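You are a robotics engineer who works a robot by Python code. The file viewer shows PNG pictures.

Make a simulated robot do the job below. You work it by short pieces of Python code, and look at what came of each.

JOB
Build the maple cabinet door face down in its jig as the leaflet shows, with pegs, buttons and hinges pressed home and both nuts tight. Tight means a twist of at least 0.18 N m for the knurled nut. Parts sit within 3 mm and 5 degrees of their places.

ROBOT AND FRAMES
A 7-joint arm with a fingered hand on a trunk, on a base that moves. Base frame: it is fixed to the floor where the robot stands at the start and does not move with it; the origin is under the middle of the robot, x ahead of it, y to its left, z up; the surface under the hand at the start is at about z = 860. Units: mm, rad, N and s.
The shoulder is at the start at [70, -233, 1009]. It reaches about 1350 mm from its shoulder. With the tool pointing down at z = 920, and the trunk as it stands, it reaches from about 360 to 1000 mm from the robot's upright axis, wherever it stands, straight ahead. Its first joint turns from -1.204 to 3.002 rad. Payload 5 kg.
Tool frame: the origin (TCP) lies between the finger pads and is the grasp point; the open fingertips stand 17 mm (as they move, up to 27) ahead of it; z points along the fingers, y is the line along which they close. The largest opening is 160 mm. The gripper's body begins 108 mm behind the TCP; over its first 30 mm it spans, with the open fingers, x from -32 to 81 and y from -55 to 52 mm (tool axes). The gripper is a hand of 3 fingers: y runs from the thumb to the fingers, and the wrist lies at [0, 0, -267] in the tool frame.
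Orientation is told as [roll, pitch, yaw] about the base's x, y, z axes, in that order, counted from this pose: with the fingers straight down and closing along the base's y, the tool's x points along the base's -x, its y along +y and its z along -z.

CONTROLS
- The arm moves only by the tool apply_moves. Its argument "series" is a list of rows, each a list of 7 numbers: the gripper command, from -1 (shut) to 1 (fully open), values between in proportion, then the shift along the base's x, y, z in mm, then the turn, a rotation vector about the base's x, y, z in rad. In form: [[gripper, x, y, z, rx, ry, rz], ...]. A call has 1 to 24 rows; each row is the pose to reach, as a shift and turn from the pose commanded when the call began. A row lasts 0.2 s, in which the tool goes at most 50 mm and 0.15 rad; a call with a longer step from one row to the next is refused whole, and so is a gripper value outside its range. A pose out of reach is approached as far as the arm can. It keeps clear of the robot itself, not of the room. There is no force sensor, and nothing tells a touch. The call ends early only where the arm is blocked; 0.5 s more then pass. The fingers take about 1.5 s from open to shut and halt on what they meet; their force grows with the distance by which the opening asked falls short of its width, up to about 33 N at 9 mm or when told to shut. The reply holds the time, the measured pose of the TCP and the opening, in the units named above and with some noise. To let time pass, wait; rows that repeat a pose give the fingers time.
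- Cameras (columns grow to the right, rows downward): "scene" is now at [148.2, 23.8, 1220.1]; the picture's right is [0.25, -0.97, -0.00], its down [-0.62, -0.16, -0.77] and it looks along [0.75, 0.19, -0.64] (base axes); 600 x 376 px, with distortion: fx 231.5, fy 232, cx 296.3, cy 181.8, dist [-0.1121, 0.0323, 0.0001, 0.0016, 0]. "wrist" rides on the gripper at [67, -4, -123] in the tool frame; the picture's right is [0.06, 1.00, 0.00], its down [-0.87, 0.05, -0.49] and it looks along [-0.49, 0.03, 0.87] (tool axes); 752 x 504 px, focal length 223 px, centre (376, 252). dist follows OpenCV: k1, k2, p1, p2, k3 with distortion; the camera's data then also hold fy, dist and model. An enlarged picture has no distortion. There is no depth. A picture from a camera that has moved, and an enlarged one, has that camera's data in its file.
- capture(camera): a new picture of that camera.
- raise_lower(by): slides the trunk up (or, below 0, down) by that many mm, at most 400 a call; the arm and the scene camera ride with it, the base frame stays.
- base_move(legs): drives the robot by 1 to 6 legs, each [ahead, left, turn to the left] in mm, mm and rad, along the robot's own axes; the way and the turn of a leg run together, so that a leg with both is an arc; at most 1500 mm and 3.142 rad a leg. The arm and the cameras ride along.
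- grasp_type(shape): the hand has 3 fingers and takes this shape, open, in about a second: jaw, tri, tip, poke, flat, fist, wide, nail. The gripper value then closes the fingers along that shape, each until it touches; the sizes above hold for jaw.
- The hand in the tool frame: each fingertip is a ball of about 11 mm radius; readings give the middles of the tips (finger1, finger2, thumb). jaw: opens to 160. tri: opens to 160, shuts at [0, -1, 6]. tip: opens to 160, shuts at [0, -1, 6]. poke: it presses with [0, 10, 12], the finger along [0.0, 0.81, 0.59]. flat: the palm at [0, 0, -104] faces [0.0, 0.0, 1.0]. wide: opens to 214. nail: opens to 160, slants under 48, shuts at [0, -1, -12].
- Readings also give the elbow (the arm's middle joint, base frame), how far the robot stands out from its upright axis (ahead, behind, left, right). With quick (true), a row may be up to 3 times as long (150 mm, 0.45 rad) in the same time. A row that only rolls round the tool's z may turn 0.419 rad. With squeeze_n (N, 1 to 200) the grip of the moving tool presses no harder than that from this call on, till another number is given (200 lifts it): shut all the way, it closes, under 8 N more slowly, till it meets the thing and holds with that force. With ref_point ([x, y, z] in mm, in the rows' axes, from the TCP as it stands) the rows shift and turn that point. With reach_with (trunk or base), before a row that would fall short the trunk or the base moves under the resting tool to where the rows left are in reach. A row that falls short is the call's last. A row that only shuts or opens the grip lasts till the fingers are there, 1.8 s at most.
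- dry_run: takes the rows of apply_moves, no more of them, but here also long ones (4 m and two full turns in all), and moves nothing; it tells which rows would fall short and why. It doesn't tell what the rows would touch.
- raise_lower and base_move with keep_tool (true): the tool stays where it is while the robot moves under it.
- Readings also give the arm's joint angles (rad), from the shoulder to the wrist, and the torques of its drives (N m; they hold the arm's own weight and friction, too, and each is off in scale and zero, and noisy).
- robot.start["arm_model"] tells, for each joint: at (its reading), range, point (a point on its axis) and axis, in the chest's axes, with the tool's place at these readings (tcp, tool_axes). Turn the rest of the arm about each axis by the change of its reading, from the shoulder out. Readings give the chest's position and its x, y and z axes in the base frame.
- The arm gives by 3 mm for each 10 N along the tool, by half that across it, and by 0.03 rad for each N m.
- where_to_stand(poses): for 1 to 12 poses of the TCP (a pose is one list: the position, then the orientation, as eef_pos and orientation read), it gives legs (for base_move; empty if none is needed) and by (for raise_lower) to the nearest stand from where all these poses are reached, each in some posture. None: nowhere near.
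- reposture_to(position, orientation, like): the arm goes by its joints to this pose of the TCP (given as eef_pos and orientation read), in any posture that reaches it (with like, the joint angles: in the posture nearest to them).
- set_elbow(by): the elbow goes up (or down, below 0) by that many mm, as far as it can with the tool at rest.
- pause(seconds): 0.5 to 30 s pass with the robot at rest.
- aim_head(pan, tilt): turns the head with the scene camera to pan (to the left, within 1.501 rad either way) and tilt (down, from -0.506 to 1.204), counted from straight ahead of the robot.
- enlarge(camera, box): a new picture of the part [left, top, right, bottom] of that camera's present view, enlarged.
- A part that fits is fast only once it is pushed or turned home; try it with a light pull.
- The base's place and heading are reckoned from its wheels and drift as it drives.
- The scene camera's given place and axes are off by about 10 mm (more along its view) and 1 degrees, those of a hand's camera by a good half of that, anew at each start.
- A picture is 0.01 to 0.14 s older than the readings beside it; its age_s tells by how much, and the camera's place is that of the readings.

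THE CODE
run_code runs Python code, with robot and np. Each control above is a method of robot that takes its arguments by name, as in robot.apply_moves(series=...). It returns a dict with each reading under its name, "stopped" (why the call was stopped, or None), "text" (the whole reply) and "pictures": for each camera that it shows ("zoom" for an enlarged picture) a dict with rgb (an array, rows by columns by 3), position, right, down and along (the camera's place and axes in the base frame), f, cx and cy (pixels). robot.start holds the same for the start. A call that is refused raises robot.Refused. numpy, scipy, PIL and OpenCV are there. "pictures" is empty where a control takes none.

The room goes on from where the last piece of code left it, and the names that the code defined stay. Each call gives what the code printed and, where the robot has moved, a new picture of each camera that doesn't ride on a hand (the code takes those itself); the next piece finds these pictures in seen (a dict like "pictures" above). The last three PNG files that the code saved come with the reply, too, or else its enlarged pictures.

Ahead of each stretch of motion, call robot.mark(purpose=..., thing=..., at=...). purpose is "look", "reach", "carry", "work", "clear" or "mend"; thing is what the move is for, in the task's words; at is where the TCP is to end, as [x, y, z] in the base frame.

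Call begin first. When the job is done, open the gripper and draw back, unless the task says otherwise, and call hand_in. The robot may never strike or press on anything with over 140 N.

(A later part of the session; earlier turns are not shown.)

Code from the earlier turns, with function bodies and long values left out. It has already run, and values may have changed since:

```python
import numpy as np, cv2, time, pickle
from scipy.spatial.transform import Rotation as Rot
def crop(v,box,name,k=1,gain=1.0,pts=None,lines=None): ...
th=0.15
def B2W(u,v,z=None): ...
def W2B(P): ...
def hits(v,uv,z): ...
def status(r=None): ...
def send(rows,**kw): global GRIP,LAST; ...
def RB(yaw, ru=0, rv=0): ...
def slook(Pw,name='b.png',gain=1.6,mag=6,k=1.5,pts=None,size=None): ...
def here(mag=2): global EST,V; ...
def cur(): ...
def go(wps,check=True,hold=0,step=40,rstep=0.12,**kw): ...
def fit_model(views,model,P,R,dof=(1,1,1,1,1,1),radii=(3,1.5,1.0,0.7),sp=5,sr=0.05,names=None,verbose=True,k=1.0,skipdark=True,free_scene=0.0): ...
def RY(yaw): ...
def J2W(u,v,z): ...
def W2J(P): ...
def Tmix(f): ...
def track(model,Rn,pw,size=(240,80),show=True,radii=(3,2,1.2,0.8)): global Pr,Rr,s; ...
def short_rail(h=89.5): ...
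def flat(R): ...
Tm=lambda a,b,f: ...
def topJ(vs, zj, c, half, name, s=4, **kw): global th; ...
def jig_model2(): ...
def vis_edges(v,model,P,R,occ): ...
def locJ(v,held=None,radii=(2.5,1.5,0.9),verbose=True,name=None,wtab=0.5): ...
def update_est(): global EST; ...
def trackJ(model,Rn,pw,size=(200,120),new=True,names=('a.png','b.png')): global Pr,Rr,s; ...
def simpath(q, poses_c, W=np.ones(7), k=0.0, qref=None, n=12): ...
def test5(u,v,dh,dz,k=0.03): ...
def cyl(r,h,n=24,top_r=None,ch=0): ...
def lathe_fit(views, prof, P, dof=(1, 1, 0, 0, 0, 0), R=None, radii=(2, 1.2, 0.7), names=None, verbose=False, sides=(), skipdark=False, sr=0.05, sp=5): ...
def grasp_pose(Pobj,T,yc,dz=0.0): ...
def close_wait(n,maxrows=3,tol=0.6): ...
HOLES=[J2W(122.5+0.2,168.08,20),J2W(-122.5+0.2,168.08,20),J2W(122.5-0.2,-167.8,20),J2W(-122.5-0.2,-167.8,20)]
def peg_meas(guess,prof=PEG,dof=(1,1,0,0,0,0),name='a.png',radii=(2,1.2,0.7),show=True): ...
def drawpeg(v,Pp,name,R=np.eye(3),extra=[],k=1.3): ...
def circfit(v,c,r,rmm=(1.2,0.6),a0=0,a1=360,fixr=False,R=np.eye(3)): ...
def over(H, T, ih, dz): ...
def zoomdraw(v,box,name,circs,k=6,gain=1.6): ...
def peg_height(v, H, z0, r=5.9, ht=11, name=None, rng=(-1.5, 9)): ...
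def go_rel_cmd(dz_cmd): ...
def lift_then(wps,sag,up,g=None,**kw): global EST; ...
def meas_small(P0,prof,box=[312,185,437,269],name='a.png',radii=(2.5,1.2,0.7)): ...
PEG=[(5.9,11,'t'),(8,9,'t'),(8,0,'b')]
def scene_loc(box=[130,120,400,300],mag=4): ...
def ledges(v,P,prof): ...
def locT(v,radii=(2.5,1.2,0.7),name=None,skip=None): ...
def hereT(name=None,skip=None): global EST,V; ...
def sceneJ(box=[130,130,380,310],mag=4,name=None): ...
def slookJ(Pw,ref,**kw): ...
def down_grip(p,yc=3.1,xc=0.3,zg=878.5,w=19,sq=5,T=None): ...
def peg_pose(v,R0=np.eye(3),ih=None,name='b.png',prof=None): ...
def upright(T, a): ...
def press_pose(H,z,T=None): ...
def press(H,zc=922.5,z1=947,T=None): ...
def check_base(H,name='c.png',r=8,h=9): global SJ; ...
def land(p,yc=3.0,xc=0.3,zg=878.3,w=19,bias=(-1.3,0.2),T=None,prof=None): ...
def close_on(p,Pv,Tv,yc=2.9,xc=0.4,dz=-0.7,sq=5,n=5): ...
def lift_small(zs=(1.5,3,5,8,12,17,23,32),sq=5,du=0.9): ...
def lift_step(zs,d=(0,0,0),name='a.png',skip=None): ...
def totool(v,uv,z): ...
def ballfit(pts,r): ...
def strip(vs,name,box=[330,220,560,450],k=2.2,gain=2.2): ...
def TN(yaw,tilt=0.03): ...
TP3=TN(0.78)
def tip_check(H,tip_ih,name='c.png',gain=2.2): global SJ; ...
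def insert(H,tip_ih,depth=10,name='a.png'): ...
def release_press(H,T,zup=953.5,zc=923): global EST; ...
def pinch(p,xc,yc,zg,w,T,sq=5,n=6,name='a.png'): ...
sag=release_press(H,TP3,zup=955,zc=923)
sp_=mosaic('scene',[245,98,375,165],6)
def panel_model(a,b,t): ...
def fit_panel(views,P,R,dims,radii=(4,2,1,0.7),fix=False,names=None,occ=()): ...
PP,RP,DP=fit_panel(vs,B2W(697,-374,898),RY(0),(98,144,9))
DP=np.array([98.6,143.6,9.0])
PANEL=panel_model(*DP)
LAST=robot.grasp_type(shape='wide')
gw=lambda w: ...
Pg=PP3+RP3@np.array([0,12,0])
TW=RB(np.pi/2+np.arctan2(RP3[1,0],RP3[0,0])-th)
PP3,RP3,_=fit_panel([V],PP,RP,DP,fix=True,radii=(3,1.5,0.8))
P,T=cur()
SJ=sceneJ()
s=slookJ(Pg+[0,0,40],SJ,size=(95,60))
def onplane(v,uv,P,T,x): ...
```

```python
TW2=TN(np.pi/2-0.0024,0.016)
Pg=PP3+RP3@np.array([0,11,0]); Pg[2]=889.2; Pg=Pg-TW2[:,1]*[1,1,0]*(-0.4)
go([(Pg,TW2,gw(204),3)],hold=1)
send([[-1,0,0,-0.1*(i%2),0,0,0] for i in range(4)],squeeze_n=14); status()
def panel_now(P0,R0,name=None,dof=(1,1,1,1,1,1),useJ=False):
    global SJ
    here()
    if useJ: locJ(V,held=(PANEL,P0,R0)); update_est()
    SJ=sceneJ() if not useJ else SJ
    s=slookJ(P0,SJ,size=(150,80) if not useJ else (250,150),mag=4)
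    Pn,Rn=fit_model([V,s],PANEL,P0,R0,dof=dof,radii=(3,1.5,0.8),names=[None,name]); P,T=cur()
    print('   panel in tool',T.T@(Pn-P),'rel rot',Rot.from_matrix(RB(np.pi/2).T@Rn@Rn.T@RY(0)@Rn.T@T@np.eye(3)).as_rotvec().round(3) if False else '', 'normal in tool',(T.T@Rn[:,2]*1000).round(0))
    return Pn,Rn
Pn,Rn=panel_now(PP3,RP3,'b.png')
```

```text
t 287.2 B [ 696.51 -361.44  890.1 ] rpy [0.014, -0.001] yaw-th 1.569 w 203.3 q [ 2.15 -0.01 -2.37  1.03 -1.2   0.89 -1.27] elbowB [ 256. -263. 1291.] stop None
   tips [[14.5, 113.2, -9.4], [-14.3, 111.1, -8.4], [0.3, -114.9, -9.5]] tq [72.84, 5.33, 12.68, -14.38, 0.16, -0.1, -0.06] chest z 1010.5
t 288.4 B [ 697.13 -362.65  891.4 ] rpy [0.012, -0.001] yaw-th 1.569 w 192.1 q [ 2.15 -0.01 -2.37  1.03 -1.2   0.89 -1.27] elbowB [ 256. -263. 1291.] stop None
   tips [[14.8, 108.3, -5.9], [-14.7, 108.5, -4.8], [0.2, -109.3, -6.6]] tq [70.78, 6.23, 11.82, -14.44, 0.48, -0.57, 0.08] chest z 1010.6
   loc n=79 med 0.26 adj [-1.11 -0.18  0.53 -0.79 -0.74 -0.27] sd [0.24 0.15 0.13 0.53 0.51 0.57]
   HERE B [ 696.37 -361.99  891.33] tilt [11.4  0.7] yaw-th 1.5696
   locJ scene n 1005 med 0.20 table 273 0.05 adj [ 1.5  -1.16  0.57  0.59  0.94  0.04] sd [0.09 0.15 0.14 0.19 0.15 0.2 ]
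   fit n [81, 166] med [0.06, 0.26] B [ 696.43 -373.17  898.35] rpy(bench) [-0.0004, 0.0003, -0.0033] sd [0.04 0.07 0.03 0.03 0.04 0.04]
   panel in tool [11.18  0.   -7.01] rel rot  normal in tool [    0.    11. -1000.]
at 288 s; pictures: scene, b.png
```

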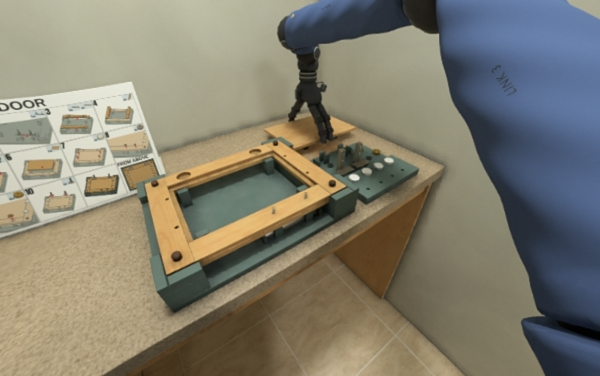

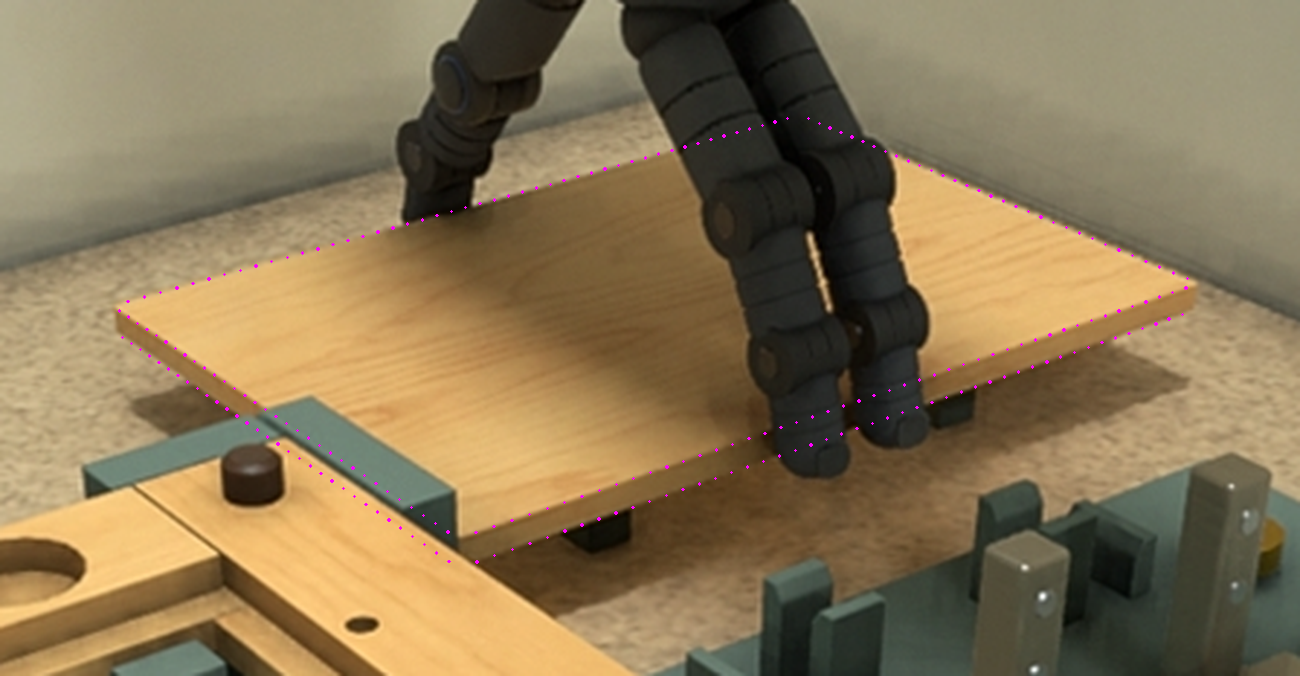

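```python
robot.mark(purpose='carry',thing='panel',at=[float(x) for x in J2W(0,11,25)])
send([[-1,0,0,z,0,0,0] for z in (2,6,11,12)]); status()
Pn,Rn=panel_now(Pn+[0,0,9],Rn,'b.png')
```

```text
t 289.7 B [ 698.28 -360.4   903.2 ] rpy [0.026, 0.0] yaw-th 1.569 w 188.7 q [ 2.15 -0.04 -2.4   0.99 -1.22  0.94 -1.3 ] elbowB [ 262. -251. 1296.] stop None
   tips [[15.6, 99.2, -1.2], [-15.8, 98.9, -0.1], [0.1, -98.0, -0.2]] tq [66.5, 7.12, 8.98, -11.57, -0.24, -0.22, 0.0] chest z 1010.6
   loc n=129 med 0.24 adj [-2.81 -0.36  0.8   0.24  1.28 -1.49] sd [0.25 0.17 0.16 0.59 0.49 0.57]
   HERE B [ 697.03 -361.38  904.23] tilt [26.5  0.4] yaw-th 1.5694
   locJ scene n 988 med 0.21 table 261 0.05 adj [ 1.49 -1.16  0.6   0.61  0.91  0.07] sd [0.09 0.16 0.14 0.2  0.16 0.21]
   fit n [55, 73] med [0.07, 0.83] B [ 695.56 -372.05  906.99] rpy(bench) [-0.0061, -0.0002, 0.0025] sd [0.09 0.11 0.06 0.06 0.1  0.06]
   panel in tool [10.67  1.53 -2.71] rel rot  normal in tool [   -6.    27. -1000.]
at 290 s; pictures: scene, b.png
```

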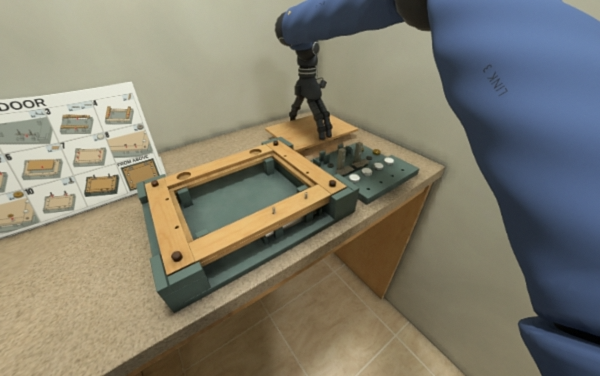

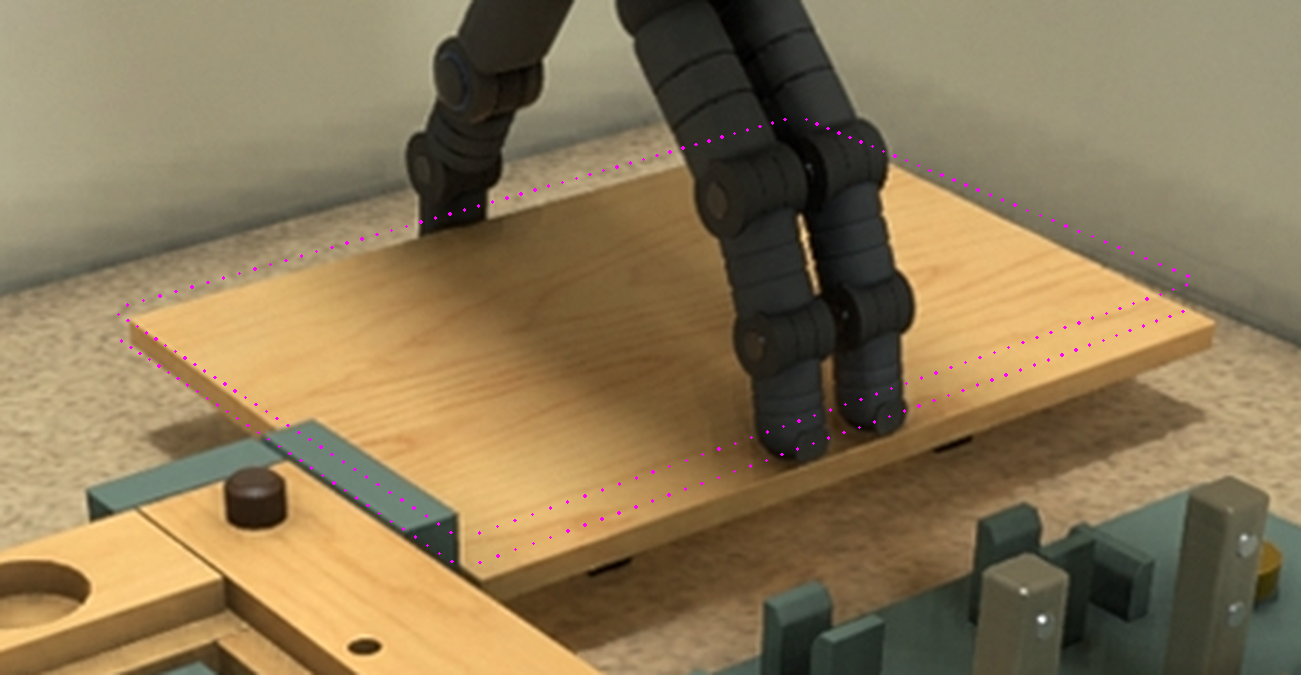

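```python
robot.mark(purpose='mend',thing='panel',at=[float(x) for x in Pg])
send([[gw(180),0,0,5,0,0,0],[gw(195),0,0,8,0,0,0],[1,0,0,8,0,0,0],[1,0,0,8.1,0,0,0]],squeeze_n=200); status()
here(); SJ=sceneJ(); s=slookJ(PP,SJ,size=(150,80),mag=4)
PP4,RP4,_=fit_panel([V,s],PP+B2W(-11,0,0),RP,DP,fix=True,radii=(8,4,2,0.8))
PP4,RP4=fit_model([V,s],PANEL,PP4,RP4,radii=(1.5,0.8),names=['a.png','b.png'])
```

```text
t 292.0 B [ 697.31 -362.17  909.5 ] rpy [0.013, 0.001] yaw-th 1.571 w 212.8 q [ 2.16 -0.02 -2.39  1.   -1.21  0.93 -1.29] elbowB [ 257. -256. 1303.] stop None
   tips [[16.3, 119.0, -12.3], [-15.3, 119.0, -11.0], [0.1, -118.8, -14.6]] tq [73.12, 6.81, 11.64, -14.46, 0.33, -0.21, 0.04] chest z 1010.5
   loc n=149 med 0.08 adj [-0.01 -0.38  0.57 -0.93  0.95 -0.89] sd [0.24 0.15 0.13 0.48 0.58 0.51]
   HERE B [ 696.61 -361.25  909.9 ] tilt [14.2  0.6] yaw-th 1.5699
   locJ scene n 981 med 0.20 table 256 0.04 adj [ 1.55 -1.18  0.6   0.61  0.93  0.09] sd [0.09 0.16 0.14 0.2  0.15 0.21]
n [109, 166] med [0.07, 0.21] B [ 680.09 -373.3   898.3 ] yaw-th -0.0055 dims [197.2 287.2   9. ] sd [0.03 0.07 0.03 0.03 5.   5.   5.  ]
   fit n [108, 181] med [0.06, 0.29] B [ 680.15 -373.23  898.28] rpy(bench) [-0.0003, 0.001, -0.0052] sd [0.03 0.06 0.03 0.03 0.04 0.03]
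at 292 s; pictures: scene, a.png, b.png
```

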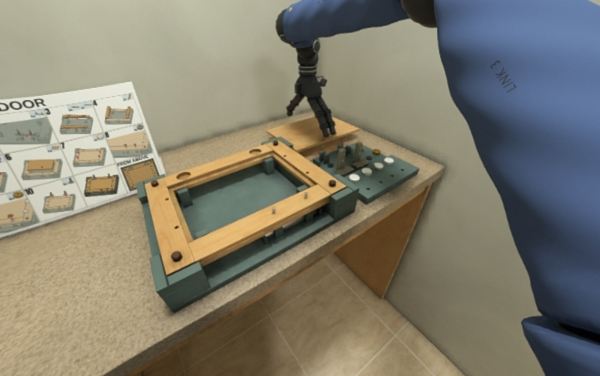

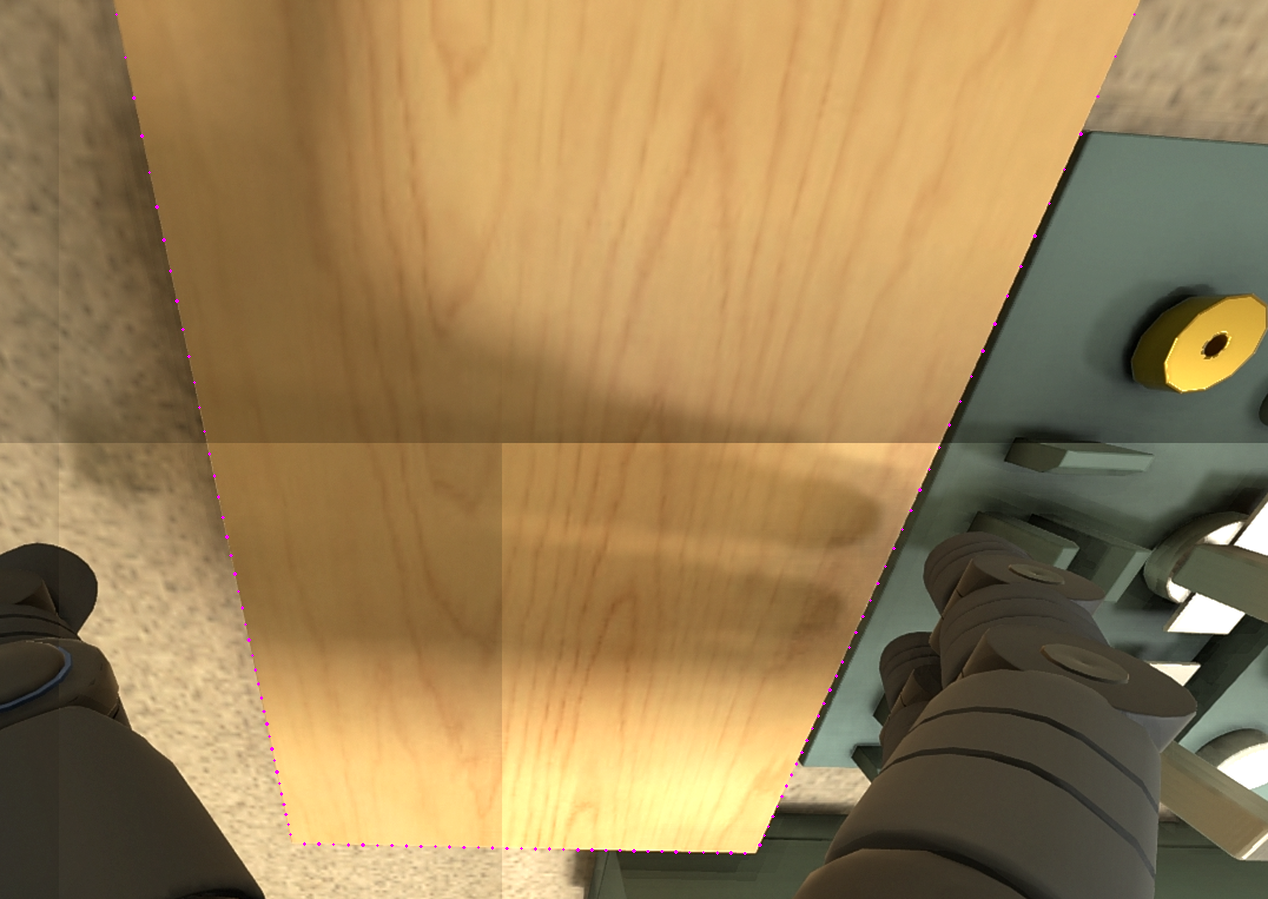

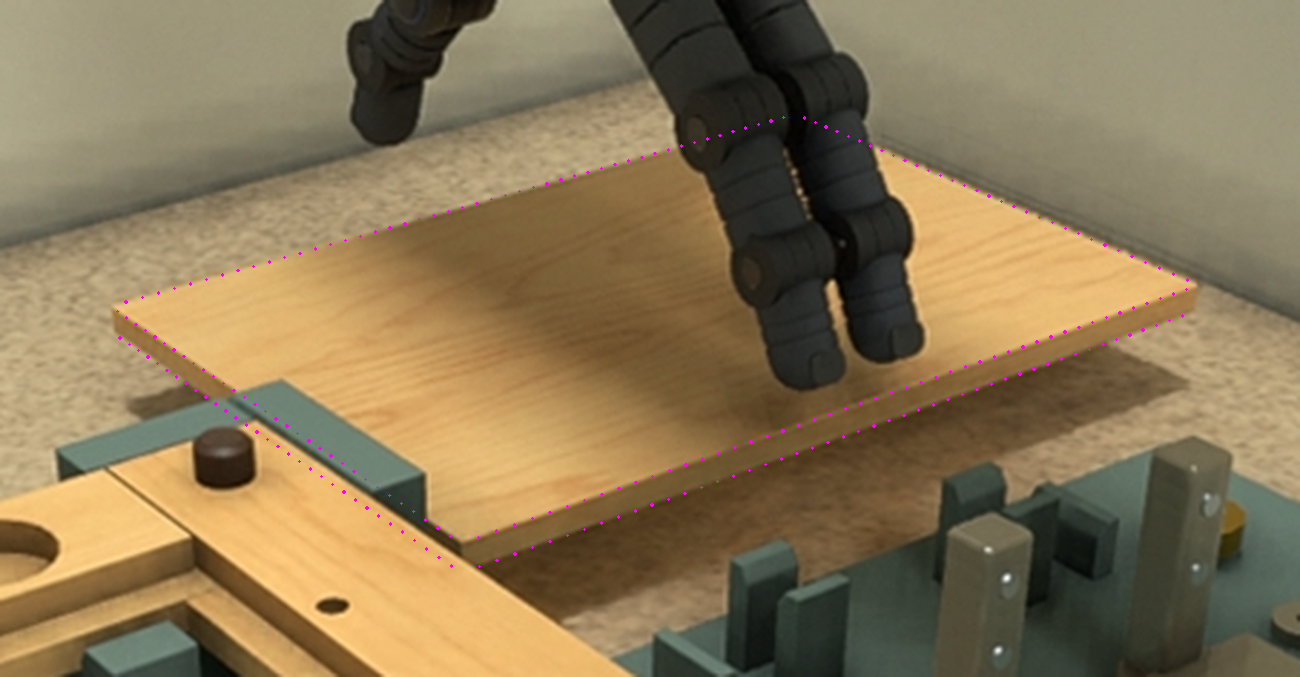

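```python
yawp=np.arctan2(RP4[1,0],RP4[0,0])-th
TW2=TN(np.pi/2+yawp,0.008)
Pg=PP4+RP4@np.array([0,2.5,0]); Pg[2]=886.3
robot.mark(purpose='reach',thing='panel',at=[float(x) for x in Pg])
go([(Pg+[0,0,21],TW2,1,10),(Pg+[0,0,12],TW2,1,8),(Pg,TW2,gw(208),7)],hold=1)
here(); PP4,RP4,_=fit_panel([V],PP4,RP4,DP,fix=True,radii=(3,1.5,0.8)); P,T=cur(); print('panel in tool',T.T@(PP4-P))
send([[gw(181),0,0,-0.1*(i%2),0,0,0] for i in range(4)]); status()
def panel_now(P0,R0,name=None,dof=(1,1,1,1,1,1),useJ=False,radii=(3,1.5,0.8)):
    global SJ,s
    here()
    if useJ: locJ(V,held=(PANEL,P0,R0)); update_est()
    else: SJ=sceneJ()
    s=slookJ(P0,SJ,size=(150,80) if not useJ else (250,150),mag=4)
    Pn,Rn=fit_model([V,s],PANEL,P0,R0,dof=dof,radii=radii,names=[None,name]); P,T=cur()
    print('   panel in tool',T.T@(Pn-P),'normal in tool',(T.T@Rn[:,2]*1000).round(0))
    return Pn,Rn
Pn,Rn=panel_now(PP4,RP4,'a.png')
```

```text
t 293.8 B [ 680.47 -370.55  886.8 ] rpy [0.008, -0.005] yaw-th 1.568 w 210.0 q [ 2.15  0.04 -2.35  1.09 -1.19  0.85 -1.25] elbowB [ 238. -280. 1298.] stop None
   tips [[15.2, 114.9, -9.5], [-15.0, 114.8, -10.4], [-0.5, -115.7, -13.0]] tq [73.54, 5.37, 14.5, -13.48, 0.24, -0.21, -0.04] chest z 1010.5
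   loc n=52 med 0.28 adj [-1.04 -1.51  0.4   0.54  0.02 -0.72] sd [0.29 0.27 0.26 0.99 0.49 0.88]
   HERE B [ 679.45 -370.35  886.47] tilt [ 8.  -6.5] yaw-th 1.5687
n [96] med [0.05] B [ 680.11 -373.09  898.33] yaw-th -0.0060 dims [197.2 287.2   9. ] sd [0.03 0.09 0.04 0.04 5.   5.   5.  ]
panel in tool [  2.66  -0.57 -11.88]
t 295.2 B [ 679.36 -369.87  888.2 ] rpy [0.008, 0.002] yaw-th 1.567 w 197.9 q [ 2.16  0.04 -2.35  1.09 -1.19  0.85 -1.25] elbowB [ 239. -282. 1298.] stop None
   tips [[14.8, 107.3, -5.2], [-15.0, 107.2, -4.4], [1.0, -109.8, -7.1]] tq [66.35, 4.4, 11.99, -11.38, 0.32, -0.38, -0.07] chest z 1010.6
   loc n=68 med 0.30 adj [-0.35  0.5   0.67  1.36  0.95  0.27] sd [0.28 0.24 0.22 0.87 0.38 0.81]
   HERE B [ 679.27 -370.7   888.02] tilt [ 9.2 -0.1] yaw-th 1.5684
   locJ scene n 1000 med 0.20 table 258 0.05 adj [ 1.56 -1.18  0.57  0.63  0.97  0.06] sd [0.09 0.16 0.14 0.2  0.15 0.21]
   fit n [87, 172] med [0.03, 0.28] B [ 680.68 -373.27  898.26] rpy(bench) [0.0006, 0.0005, -0.0059] sd [0.04 0.09 0.03 0.03 0.04 0.03]
   panel in tool [  2.56  -1.33 -10.25] normal in tool [    0.     9. -1000.]
at 295 s; pictures: scene, a.png
```

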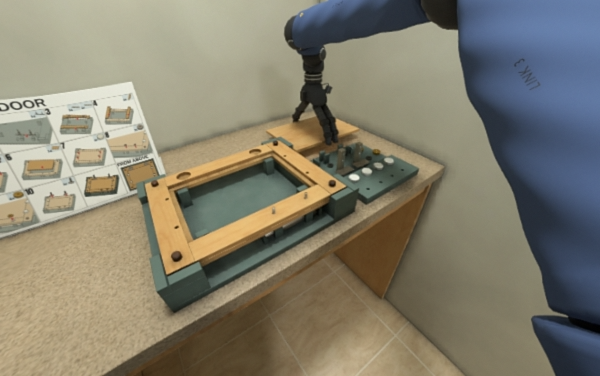

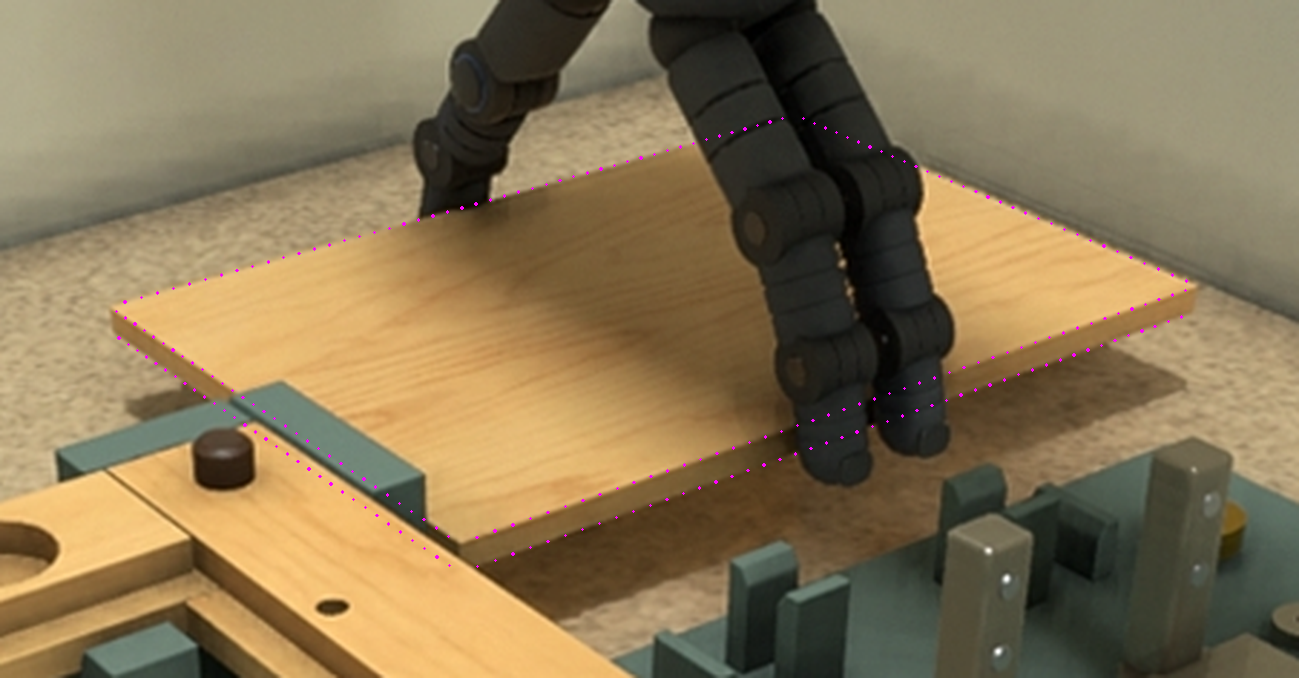

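```python
robot.mark(purpose='carry',thing='panel',at=[float(x) for x in J2W(0,3,25)])
send([[gw(181),0,0,z,0,0,0] for z in (2,5,9,12)]); status()
Pn,Rn=panel_now(Pn+[0,0,7],Rn,'a.png',radii=(6,3,1.5,0.8))
```

```text
t 296.4 B [ 679.13 -371.36  898.1 ] rpy [0.005, -0.001] yaw-th 1.566 w 197.0 q [ 2.17  0.04 -2.35  1.08 -1.2   0.86 -1.26] elbowB [ 239. -274. 1304.] stop None
   tips [[15.2, 106.2, -4.4], [-16.1, 105.7, -4.8], [1.0, -109.8, -7.1]] tq [76.44, 4.31, 13.76, -15.07, 0.11, -0.17, 0.02] chest z 1010.5
   loc n=78 med 0.23 adj [ 0.25 -0.48  1.48 -0.09  0.58 -0.07] sd [0.26 0.24 0.24 0.85 0.47 0.74]
   HERE B [ 679.79 -371.5   897.29] tilt [7.  0.3] yaw-th 1.5690
   locJ scene n 979 med 0.21 table 257 0.04 adj [ 1.52 -1.14  0.63  0.58  0.99  0.06] sd [0.09 0.15 0.14 0.19 0.15 0.2 ]
   fit n [89, 162] med [0.03, 0.19] B [ 681.47 -374.31  906.77] rpy(bench) [-0.0007, 0.0002, -0.0055] sd [0.04 0.08 0.02 0.03 0.04 0.03]
   panel in tool [ 2.81 -1.62 -9.49] normal in tool [   -0.     7. -1000.]
at 296 s; pictures: scene, a.png
```

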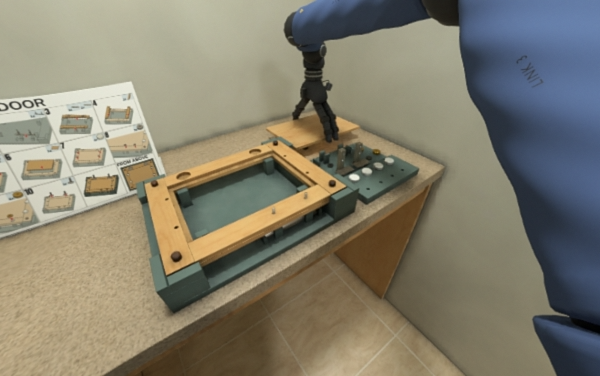

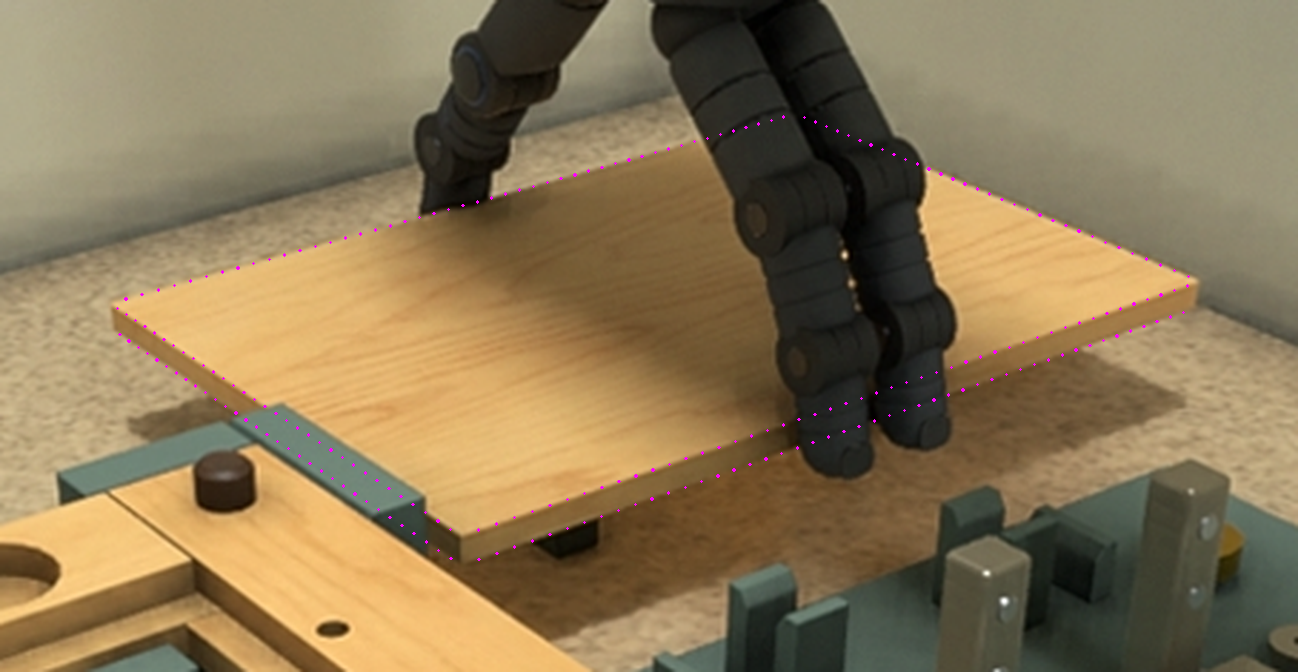

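```python
send([[gw(181),0,0,z,0,0,0] for z in (3,7,12,16)]); status()
Pn,Rn=panel_now(Pn+[0,0,16],Rn,None,radii=(4,1.5,0.8))
```

```text
t 297.5 B [ 679.48 -370.4   913.6 ] rpy [0.005, -0.001] yaw-th 1.566 w 196.9 q [ 2.18  0.02 -2.37  1.06 -1.21  0.89 -1.28] elbowB [ 235. -272. 1314.] stop None
   tips [[15.2, 106.4, -4.2], [-16.1, 105.7, -4.8], [1.0, -109.8, -7.1]] tq [75.97, 5.61, 13.45, -16.01, 0.14, -0.09, -0.05] chest z 1010.5
   loc n=97 med 0.19 adj [-0.77 -2.15  0.98 -0.26  2.37 -0.68] sd [0.29 0.21 0.21 0.69 0.62 0.64]
   HERE B [ 680.4  -370.71  913.44] tilt [ 8.2 -0.2] yaw-th 1.5694
   locJ scene n 990 med 0.21 table 257 0.05 adj [ 1.54 -1.21  0.55  0.6   0.94  0.06] sd [0.09 0.16 0.14 0.2  0.15 0.21]
   fit n [88, 191] med [0.04, 0.17] B [ 682.25 -373.22  922.09] rpy(bench) [-0.0006, 0.0077, -0.0049] sd [0.04 0.06 0.02 0.02 0.04 0.03]
   panel in tool [ 2.51 -1.78 -8.67] normal in tool [   -1.     0. -1000.]
at 298 s; pictures: scene, 1674_zoom.png, 1675_zoom.png, 1677_zoom.png
```

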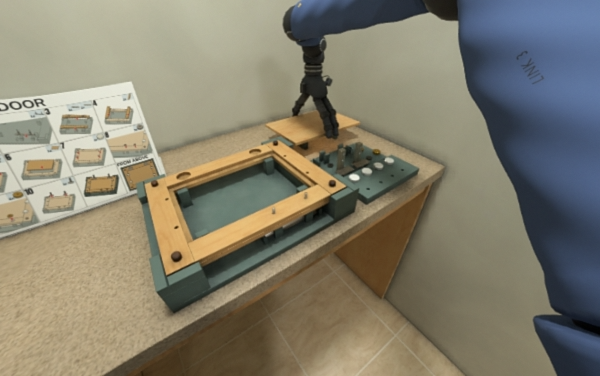

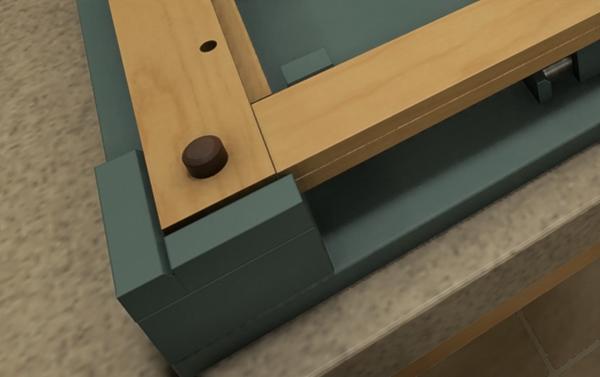

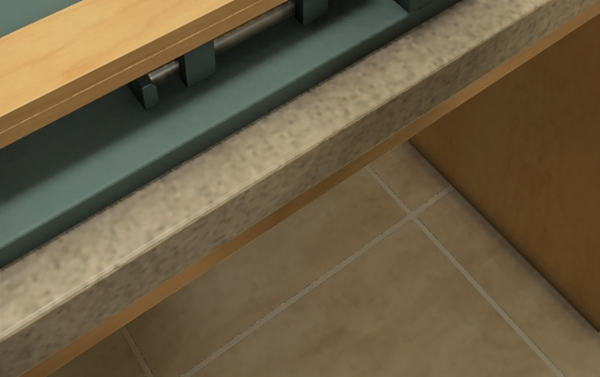

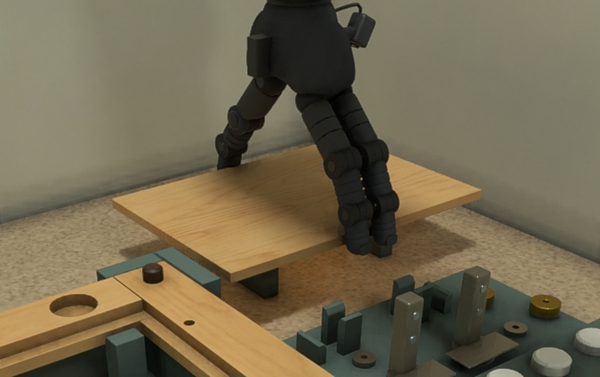

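```python
robot.mark(purpose='mend',thing='panel',at=[float(x) for x in Pg])
send([[gw(181),0,0,z,0,0,0] for z in (-8,-17,-22,-24.5)]+[[gw(200),0,0,-25.5,0,0,0],[1,0,0,-26,0,0,0]]); status()
PP5,RP5=panel_now(B2W(682,-373.2,898.3),RP4,None,radii=(4,1.5,0.8))
yawp=np.arctan2(RP5[1,0],RP5[0,0])-th
TW2=TN(np.pi/2+yawp,0.022)
Pg=PP5-TW2@np.array([1.5,3.5,0]); Pg[2]=883.0
go([(Pg,TW2,1,3)],hold=1)
here(); PP5,RP5,_=fit_panel([V],PP5,RP5,DP,fix=True,radii=(3,1.5,0.8)); P,T=cur(); print('panel in tool',T.T@(PP5-P))
crop(V,[0,0,V.img.shape[1],V.img.shape[0]],'a.png',0.9,1.3)
```

```text
t 299.4 B [ 679.59 -371.02  889.6 ] rpy [0.005, -0.001] yaw-th 1.566 w 213.6 q [ 2.16  0.04 -2.35  1.09 -1.19  0.85 -1.25] elbowB [ 238. -283. 1299.] stop None
   tips [[14.2, 117.2, -11.8], [-15.1, 117.6, -11.5], [-0.2, -119.3, -15.1]] tq [72.96, 4.52, 13.6, -14.04, 0.15, -0.15, -0.01] chest z 1010.5
   loc n=54 med 0.22 adj [-0.53 -0.94  0.28  0.4   2.4   1.78] sd [0.28 0.27 0.28 1.03 0.56 0.86]
   HERE B [ 679.6  -371.26  887.88] tilt [ 6.1 -1. ] yaw-th 1.5693
   locJ scene n 999 med 0.20 table 259 0.05 adj [ 1.46 -1.2   0.57  0.62  0.94  0.09] sd [0.09 0.16 0.14 0.2  0.16 0.21]
   fit n [101, 166] med [0.04, 0.19] B [ 682.5  -373.82  898.06] rpy(bench) [0.0014, 0.0007, -0.0034] sd [0.03 0.09 0.02 0.03 0.04 0.03]
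   panel in tool [  2.55  -2.84 -10.2 ] normal in tool [    0.     5. -1000.]
t 300.5 B [ 686.02 -369.97  884.  ] rpy [0.018, -0.001] yaw-th 1.559 w 213.0 q [ 2.14  0.01 -2.37  1.05 -1.2   0.87 -1.27] elbowB [ 247. -272. 1292.] stop None
   tips [[14.2, 117.2, -11.8], [-15.1, 117.6, -11.5], [-0.2, -119.3, -15.1]] tq [73.23, 5.01, 13.02, -14.62, 0.15, -0.19, -0.01] chest z 1010.5
   loc n=41 med 0.18 adj [ 0.37 -0.14  0.58 -0.87  0.14  0.1 ] sd [0.29 0.29 0.31 1.16 0.57 0.94]
   HERE B [ 686.24 -371.5   884.37] tilt [19.5  0.3] yaw-th 1.5602
n [97] med [0.05] B [ 682.24 -373.86  898.39] yaw-th -0.0049 dims [197.2 287.2   9. ] sd [0.04 0.1  0.04 0.04 5.   5.   5.  ]
panel in tool [  2.41   4.26 -13.94]
at 301 s; pictures: scene, a.png
```

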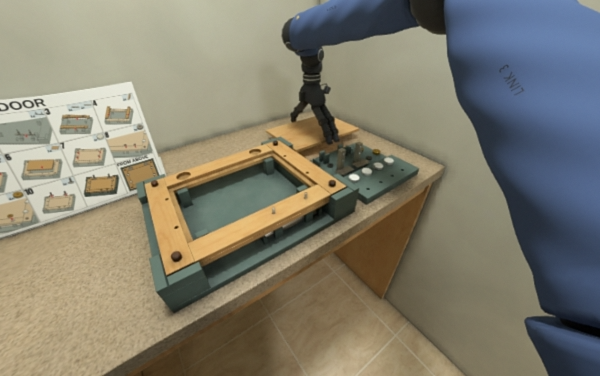

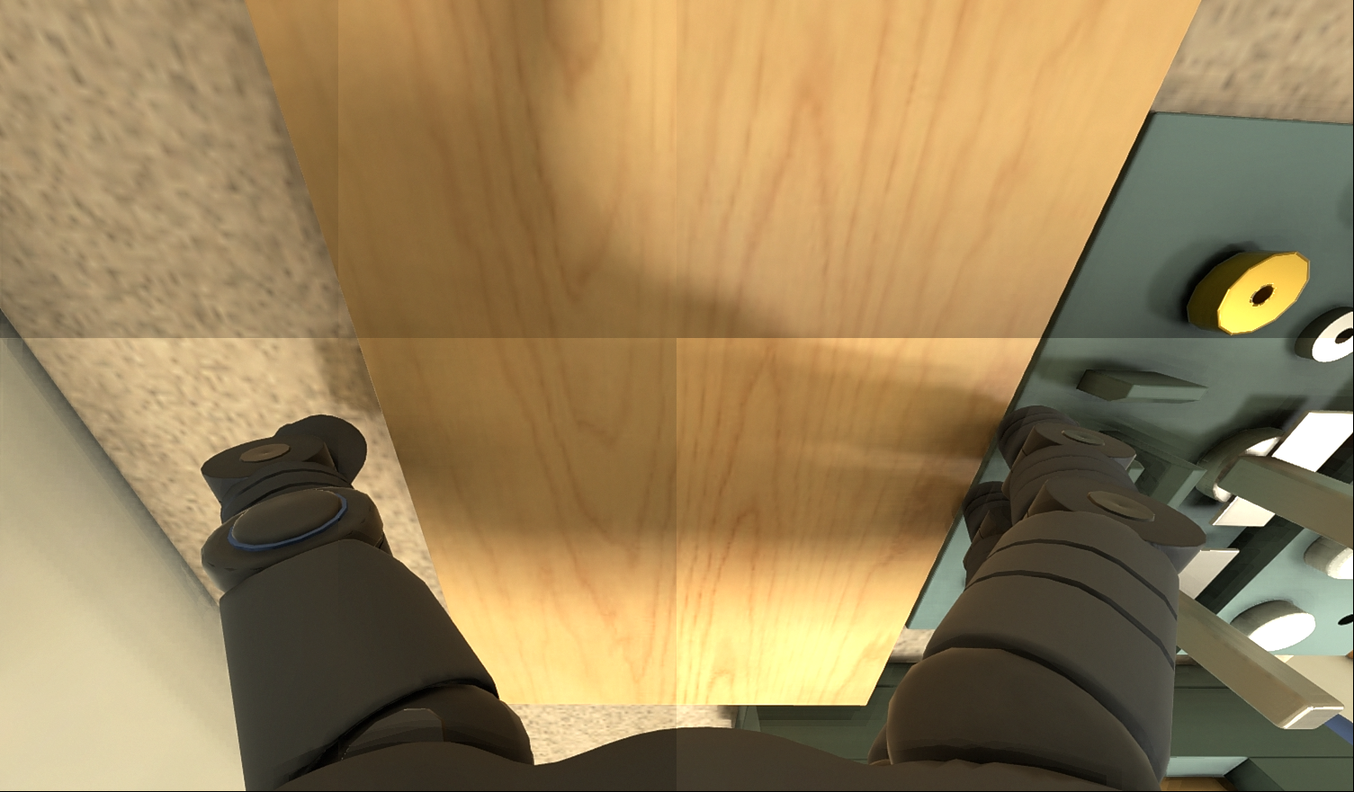

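```python
P,T=cur(); d=list(map(float,T@np.array([0.6,0.5,0])))
send([[1,d[0],d[1],-2.5,0,0,0.004]]+[[-1,d[0],d[1],-2.5-0.1*(i%2),0,0,0.004] for i in range(5)]); status()
Pn,Rn=panel_now(PP5,RP5,'a.png')
robot.mark(purpose='carry',thing='panel',at=[float(x) for x in J2W(0,3,25)])
send([[-1,0,0,z,0,0,0] for z in (3,8,13)]); status()
Pn,Rn=panel_now(Pn+[0,0,9],Rn,'b.png',radii=(6,3,1.5,0.8))
```

```text
t 302.6 B [ 687.05 -371.14  881.3 ] rpy [0.022, 0.0] yaw-th 1.567 w 201.5 q [ 2.14  0.01 -2.38  1.04 -1.2   0.88 -1.28] elbowB [ 251. -270. 1292.] stop None
   tips [[14.8, 112.4, -7.4], [-14.4, 112.2, -8.0], [0.4, -106.2, -5.2]] tq [70.04, 5.33, 10.99, -12.57, -0.08, -0.29, 0.02] chest z 1010.6
   loc n=55 med 0.21 adj [-0.74 -0.88 -0.82  3.44  1.16  2.56] sd [0.29 0.26 0.28 0.99 0.42 0.95]
   HERE B [ 686.36 -372.89  881.66] tilt [22.8 -3.7] yaw-th 1.5706
   locJ scene n 987 med 0.21 table 256 0.05 adj [ 1.47 -1.24  0.55  0.65  0.96  0.07] sd [0.09 0.16 0.14 0.2  0.15 0.2 ]
   fit n [88, 168] med [0.06, 0.22] B [ 683.67 -374.23  897.72] rpy(bench) [0.0028, 0.0, 0.0004] sd [0.04 0.1  0.03 0.03 0.04 0.03]
   panel in tool [  1.29   3.06 -16.  ] normal in tool [   -1.    23. -1000.]
t 303.7 B [ 685.1  -371.35  899.7 ] rpy [0.024, 0.0] yaw-th 1.567 w 194.1 q [ 2.16 -0.   -2.39  1.03 -1.22  0.91 -1.3 ] elbowB [ 251. -265. 1299.] stop None
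   tips [[15.2, 97.4, -1.5], [-15.0, 98.0, -0.3], [-0.8, -88.0, 3.2]] tq [62.24, 6.54, 10.36, -11.15, 0.49, -0.5, 0.08] chest z 1009.9
   loc n=96 med 0.18 adj [ 0.11 -1.4  -0.18  0.95 -0.33  0.45] sd [0.24 0.2  0.2  0.71 0.37 0.65]
   HERE B [ 684.52 -372.44  899.33] tilt [23.9 -1.1] yaw-th 1.5685
   locJ scene n 997 med 0.21 table 248 0.04 adj [ 1.86 -1.58  0.35  0.88  1.25  0.09] sd [0.09 0.16 0.14 0.21 0.16 0.21]
   fit n [53, 114] med [0.05, 0.52] B [ 680.52 -370.11  906.96] rpy(bench) [-0.0088, -0.006, -0.0025] sd [0.07 0.12 0.05 0.04 0.08 0.05]
   panel in tool [-2.34  4.18 -7.53] normal in tool [  -10.    30. -1000.]
at 304 s; pictures: scene, a.png, b.png
```

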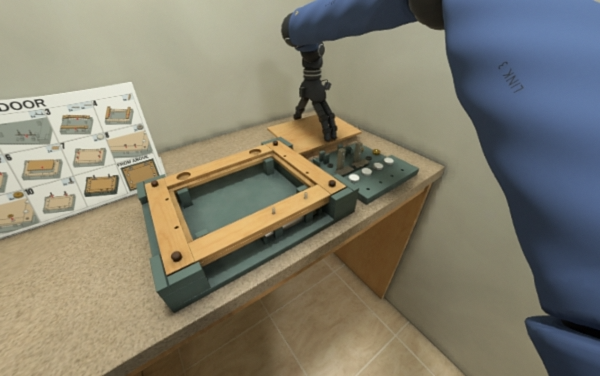

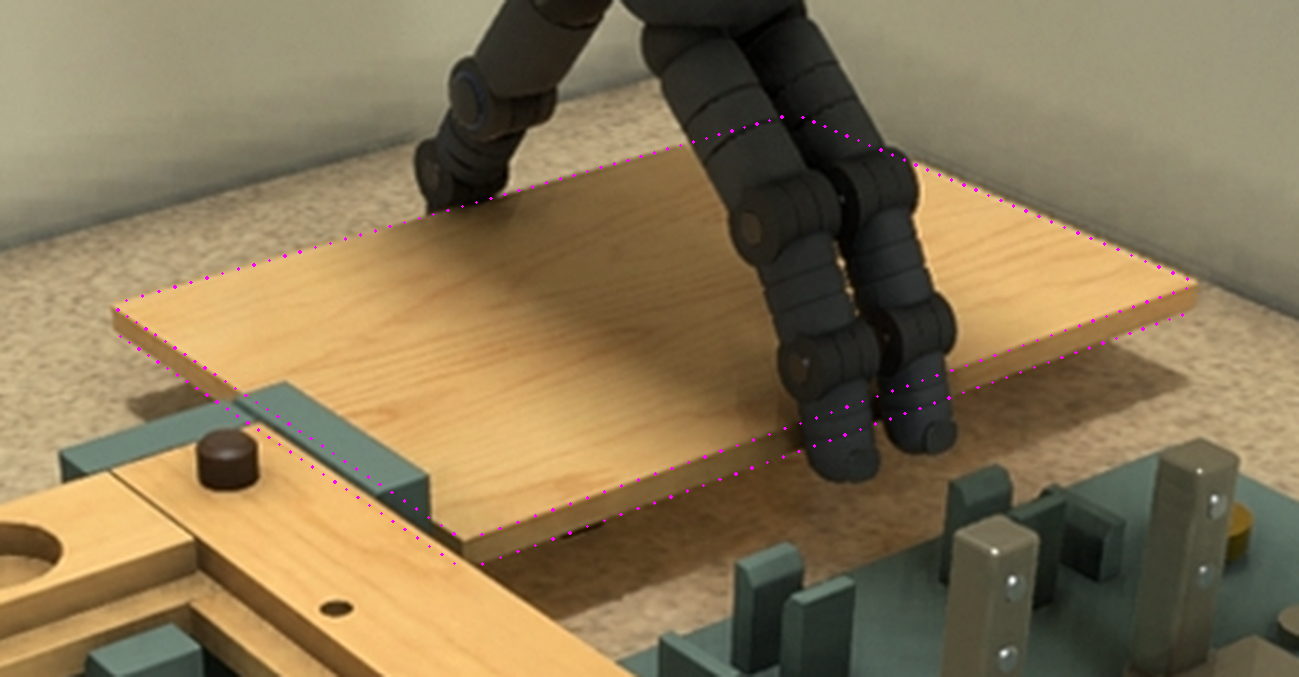

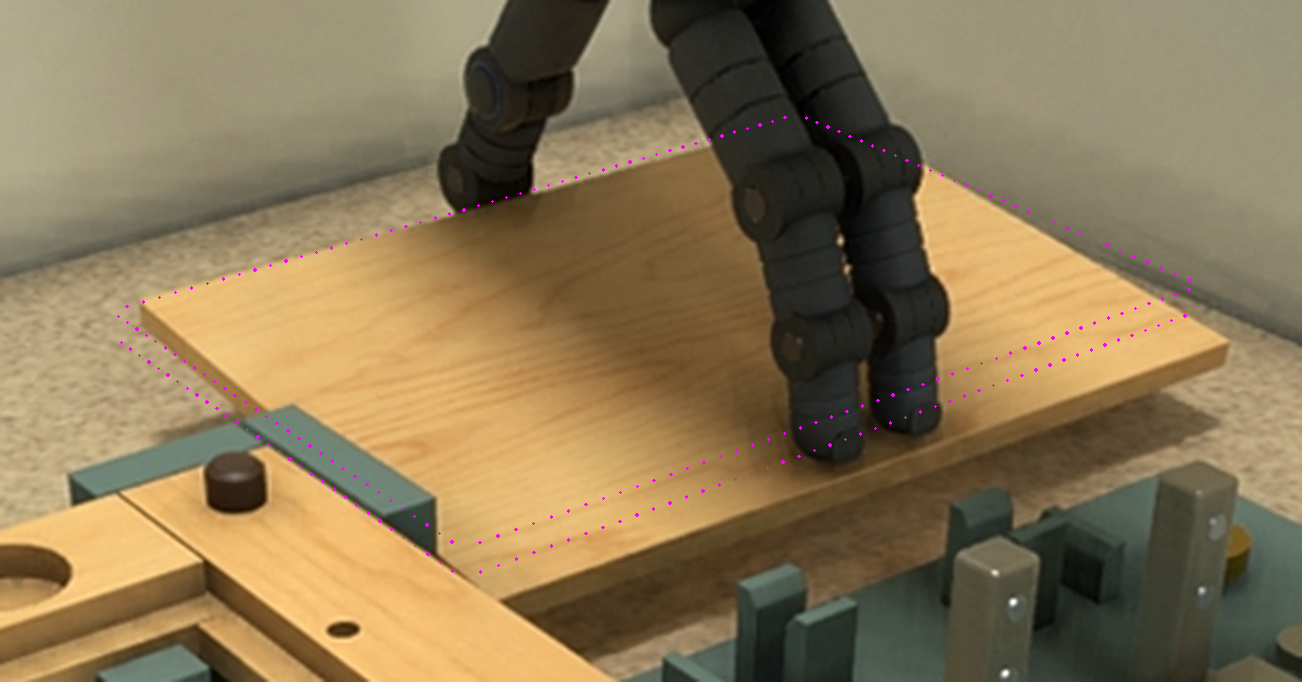

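```python
R0=Rot.from_rotvec(B2W(0,-0.1,0)).as_matrix()@RP5
best=None
for du,dz,a in ((-20,2,0.1),(-22,0,0.13),(-18,3,0.07)):
    R0=Rot.from_rotvec(B2W(0,-a,0)).as_matrix()@RP5
    Pn,Rn=fit_model([V,s],PANEL,PP5+B2W(du,0,dz),R0,radii=(8,5,3,1.5,0.8),sp=10,names=['a.png','b.png'])
# the stands
sp0=sp_
for nm,uv in (('stand1 near-bottom-left',(590,516)),('stand1 near-bottom-right',(622,505)),('stand2 l',(879,414)),('stand2 r',(907,405))):
    print(nm,W2B(hits(sp0,np.array([uv])/1.6,859.2)[0]))
for nm,uv in (('fork a top',(780,522)),('fork b top',(945,457)),('fork c',(680,597)),('fork d',(1000,475))):
    print(nm,W2B(hits(sp0,np.array([uv])/1.6,897)[0]))
```

```text
fit n [70, 174] med [0.09, 0.19] B [ 667.39 -373.62  902.58] rpy(bench) [0.0024, -0.1025, -0.0127] sd [0.04 0.1  0.03 0.03 0.05 0.04]
   fit n [91, 142] med [0.06, 0.91] B [ 666.38 -372.47  902.79] rpy(bench) [-0.0, -0.1151, -0.0103] sd [0.05 0.09 0.03 0.03 0.06 0.04]
   fit n [70, 172] med [0.1, 0.3] B [ 667.39 -373.02  902.59] rpy(bench) [0.0025, -0.1027, -0.0126] sd [0.04 0.11 0.03 0.03 0.05 0.04]
stand1 near-bottom-left [ 627.21 -296.53  859.2 ]
stand1 near-bottom-right [ 626.94 -310.91  859.2 ]
stand2 l [ 626.33 -436.93  859.2 ]
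stand2 r [ 625.65 -451.17  859.2 ]
fork a top [ 530.39 -300.77  897.  ]
fork b top [ 531.85 -375.66  897.  ]
fork c [ 512.22 -244.79  897.  ]
fork d [ 511.21 -380.94  897.  ]
at 304 s; pictures: a.png, b.png
```

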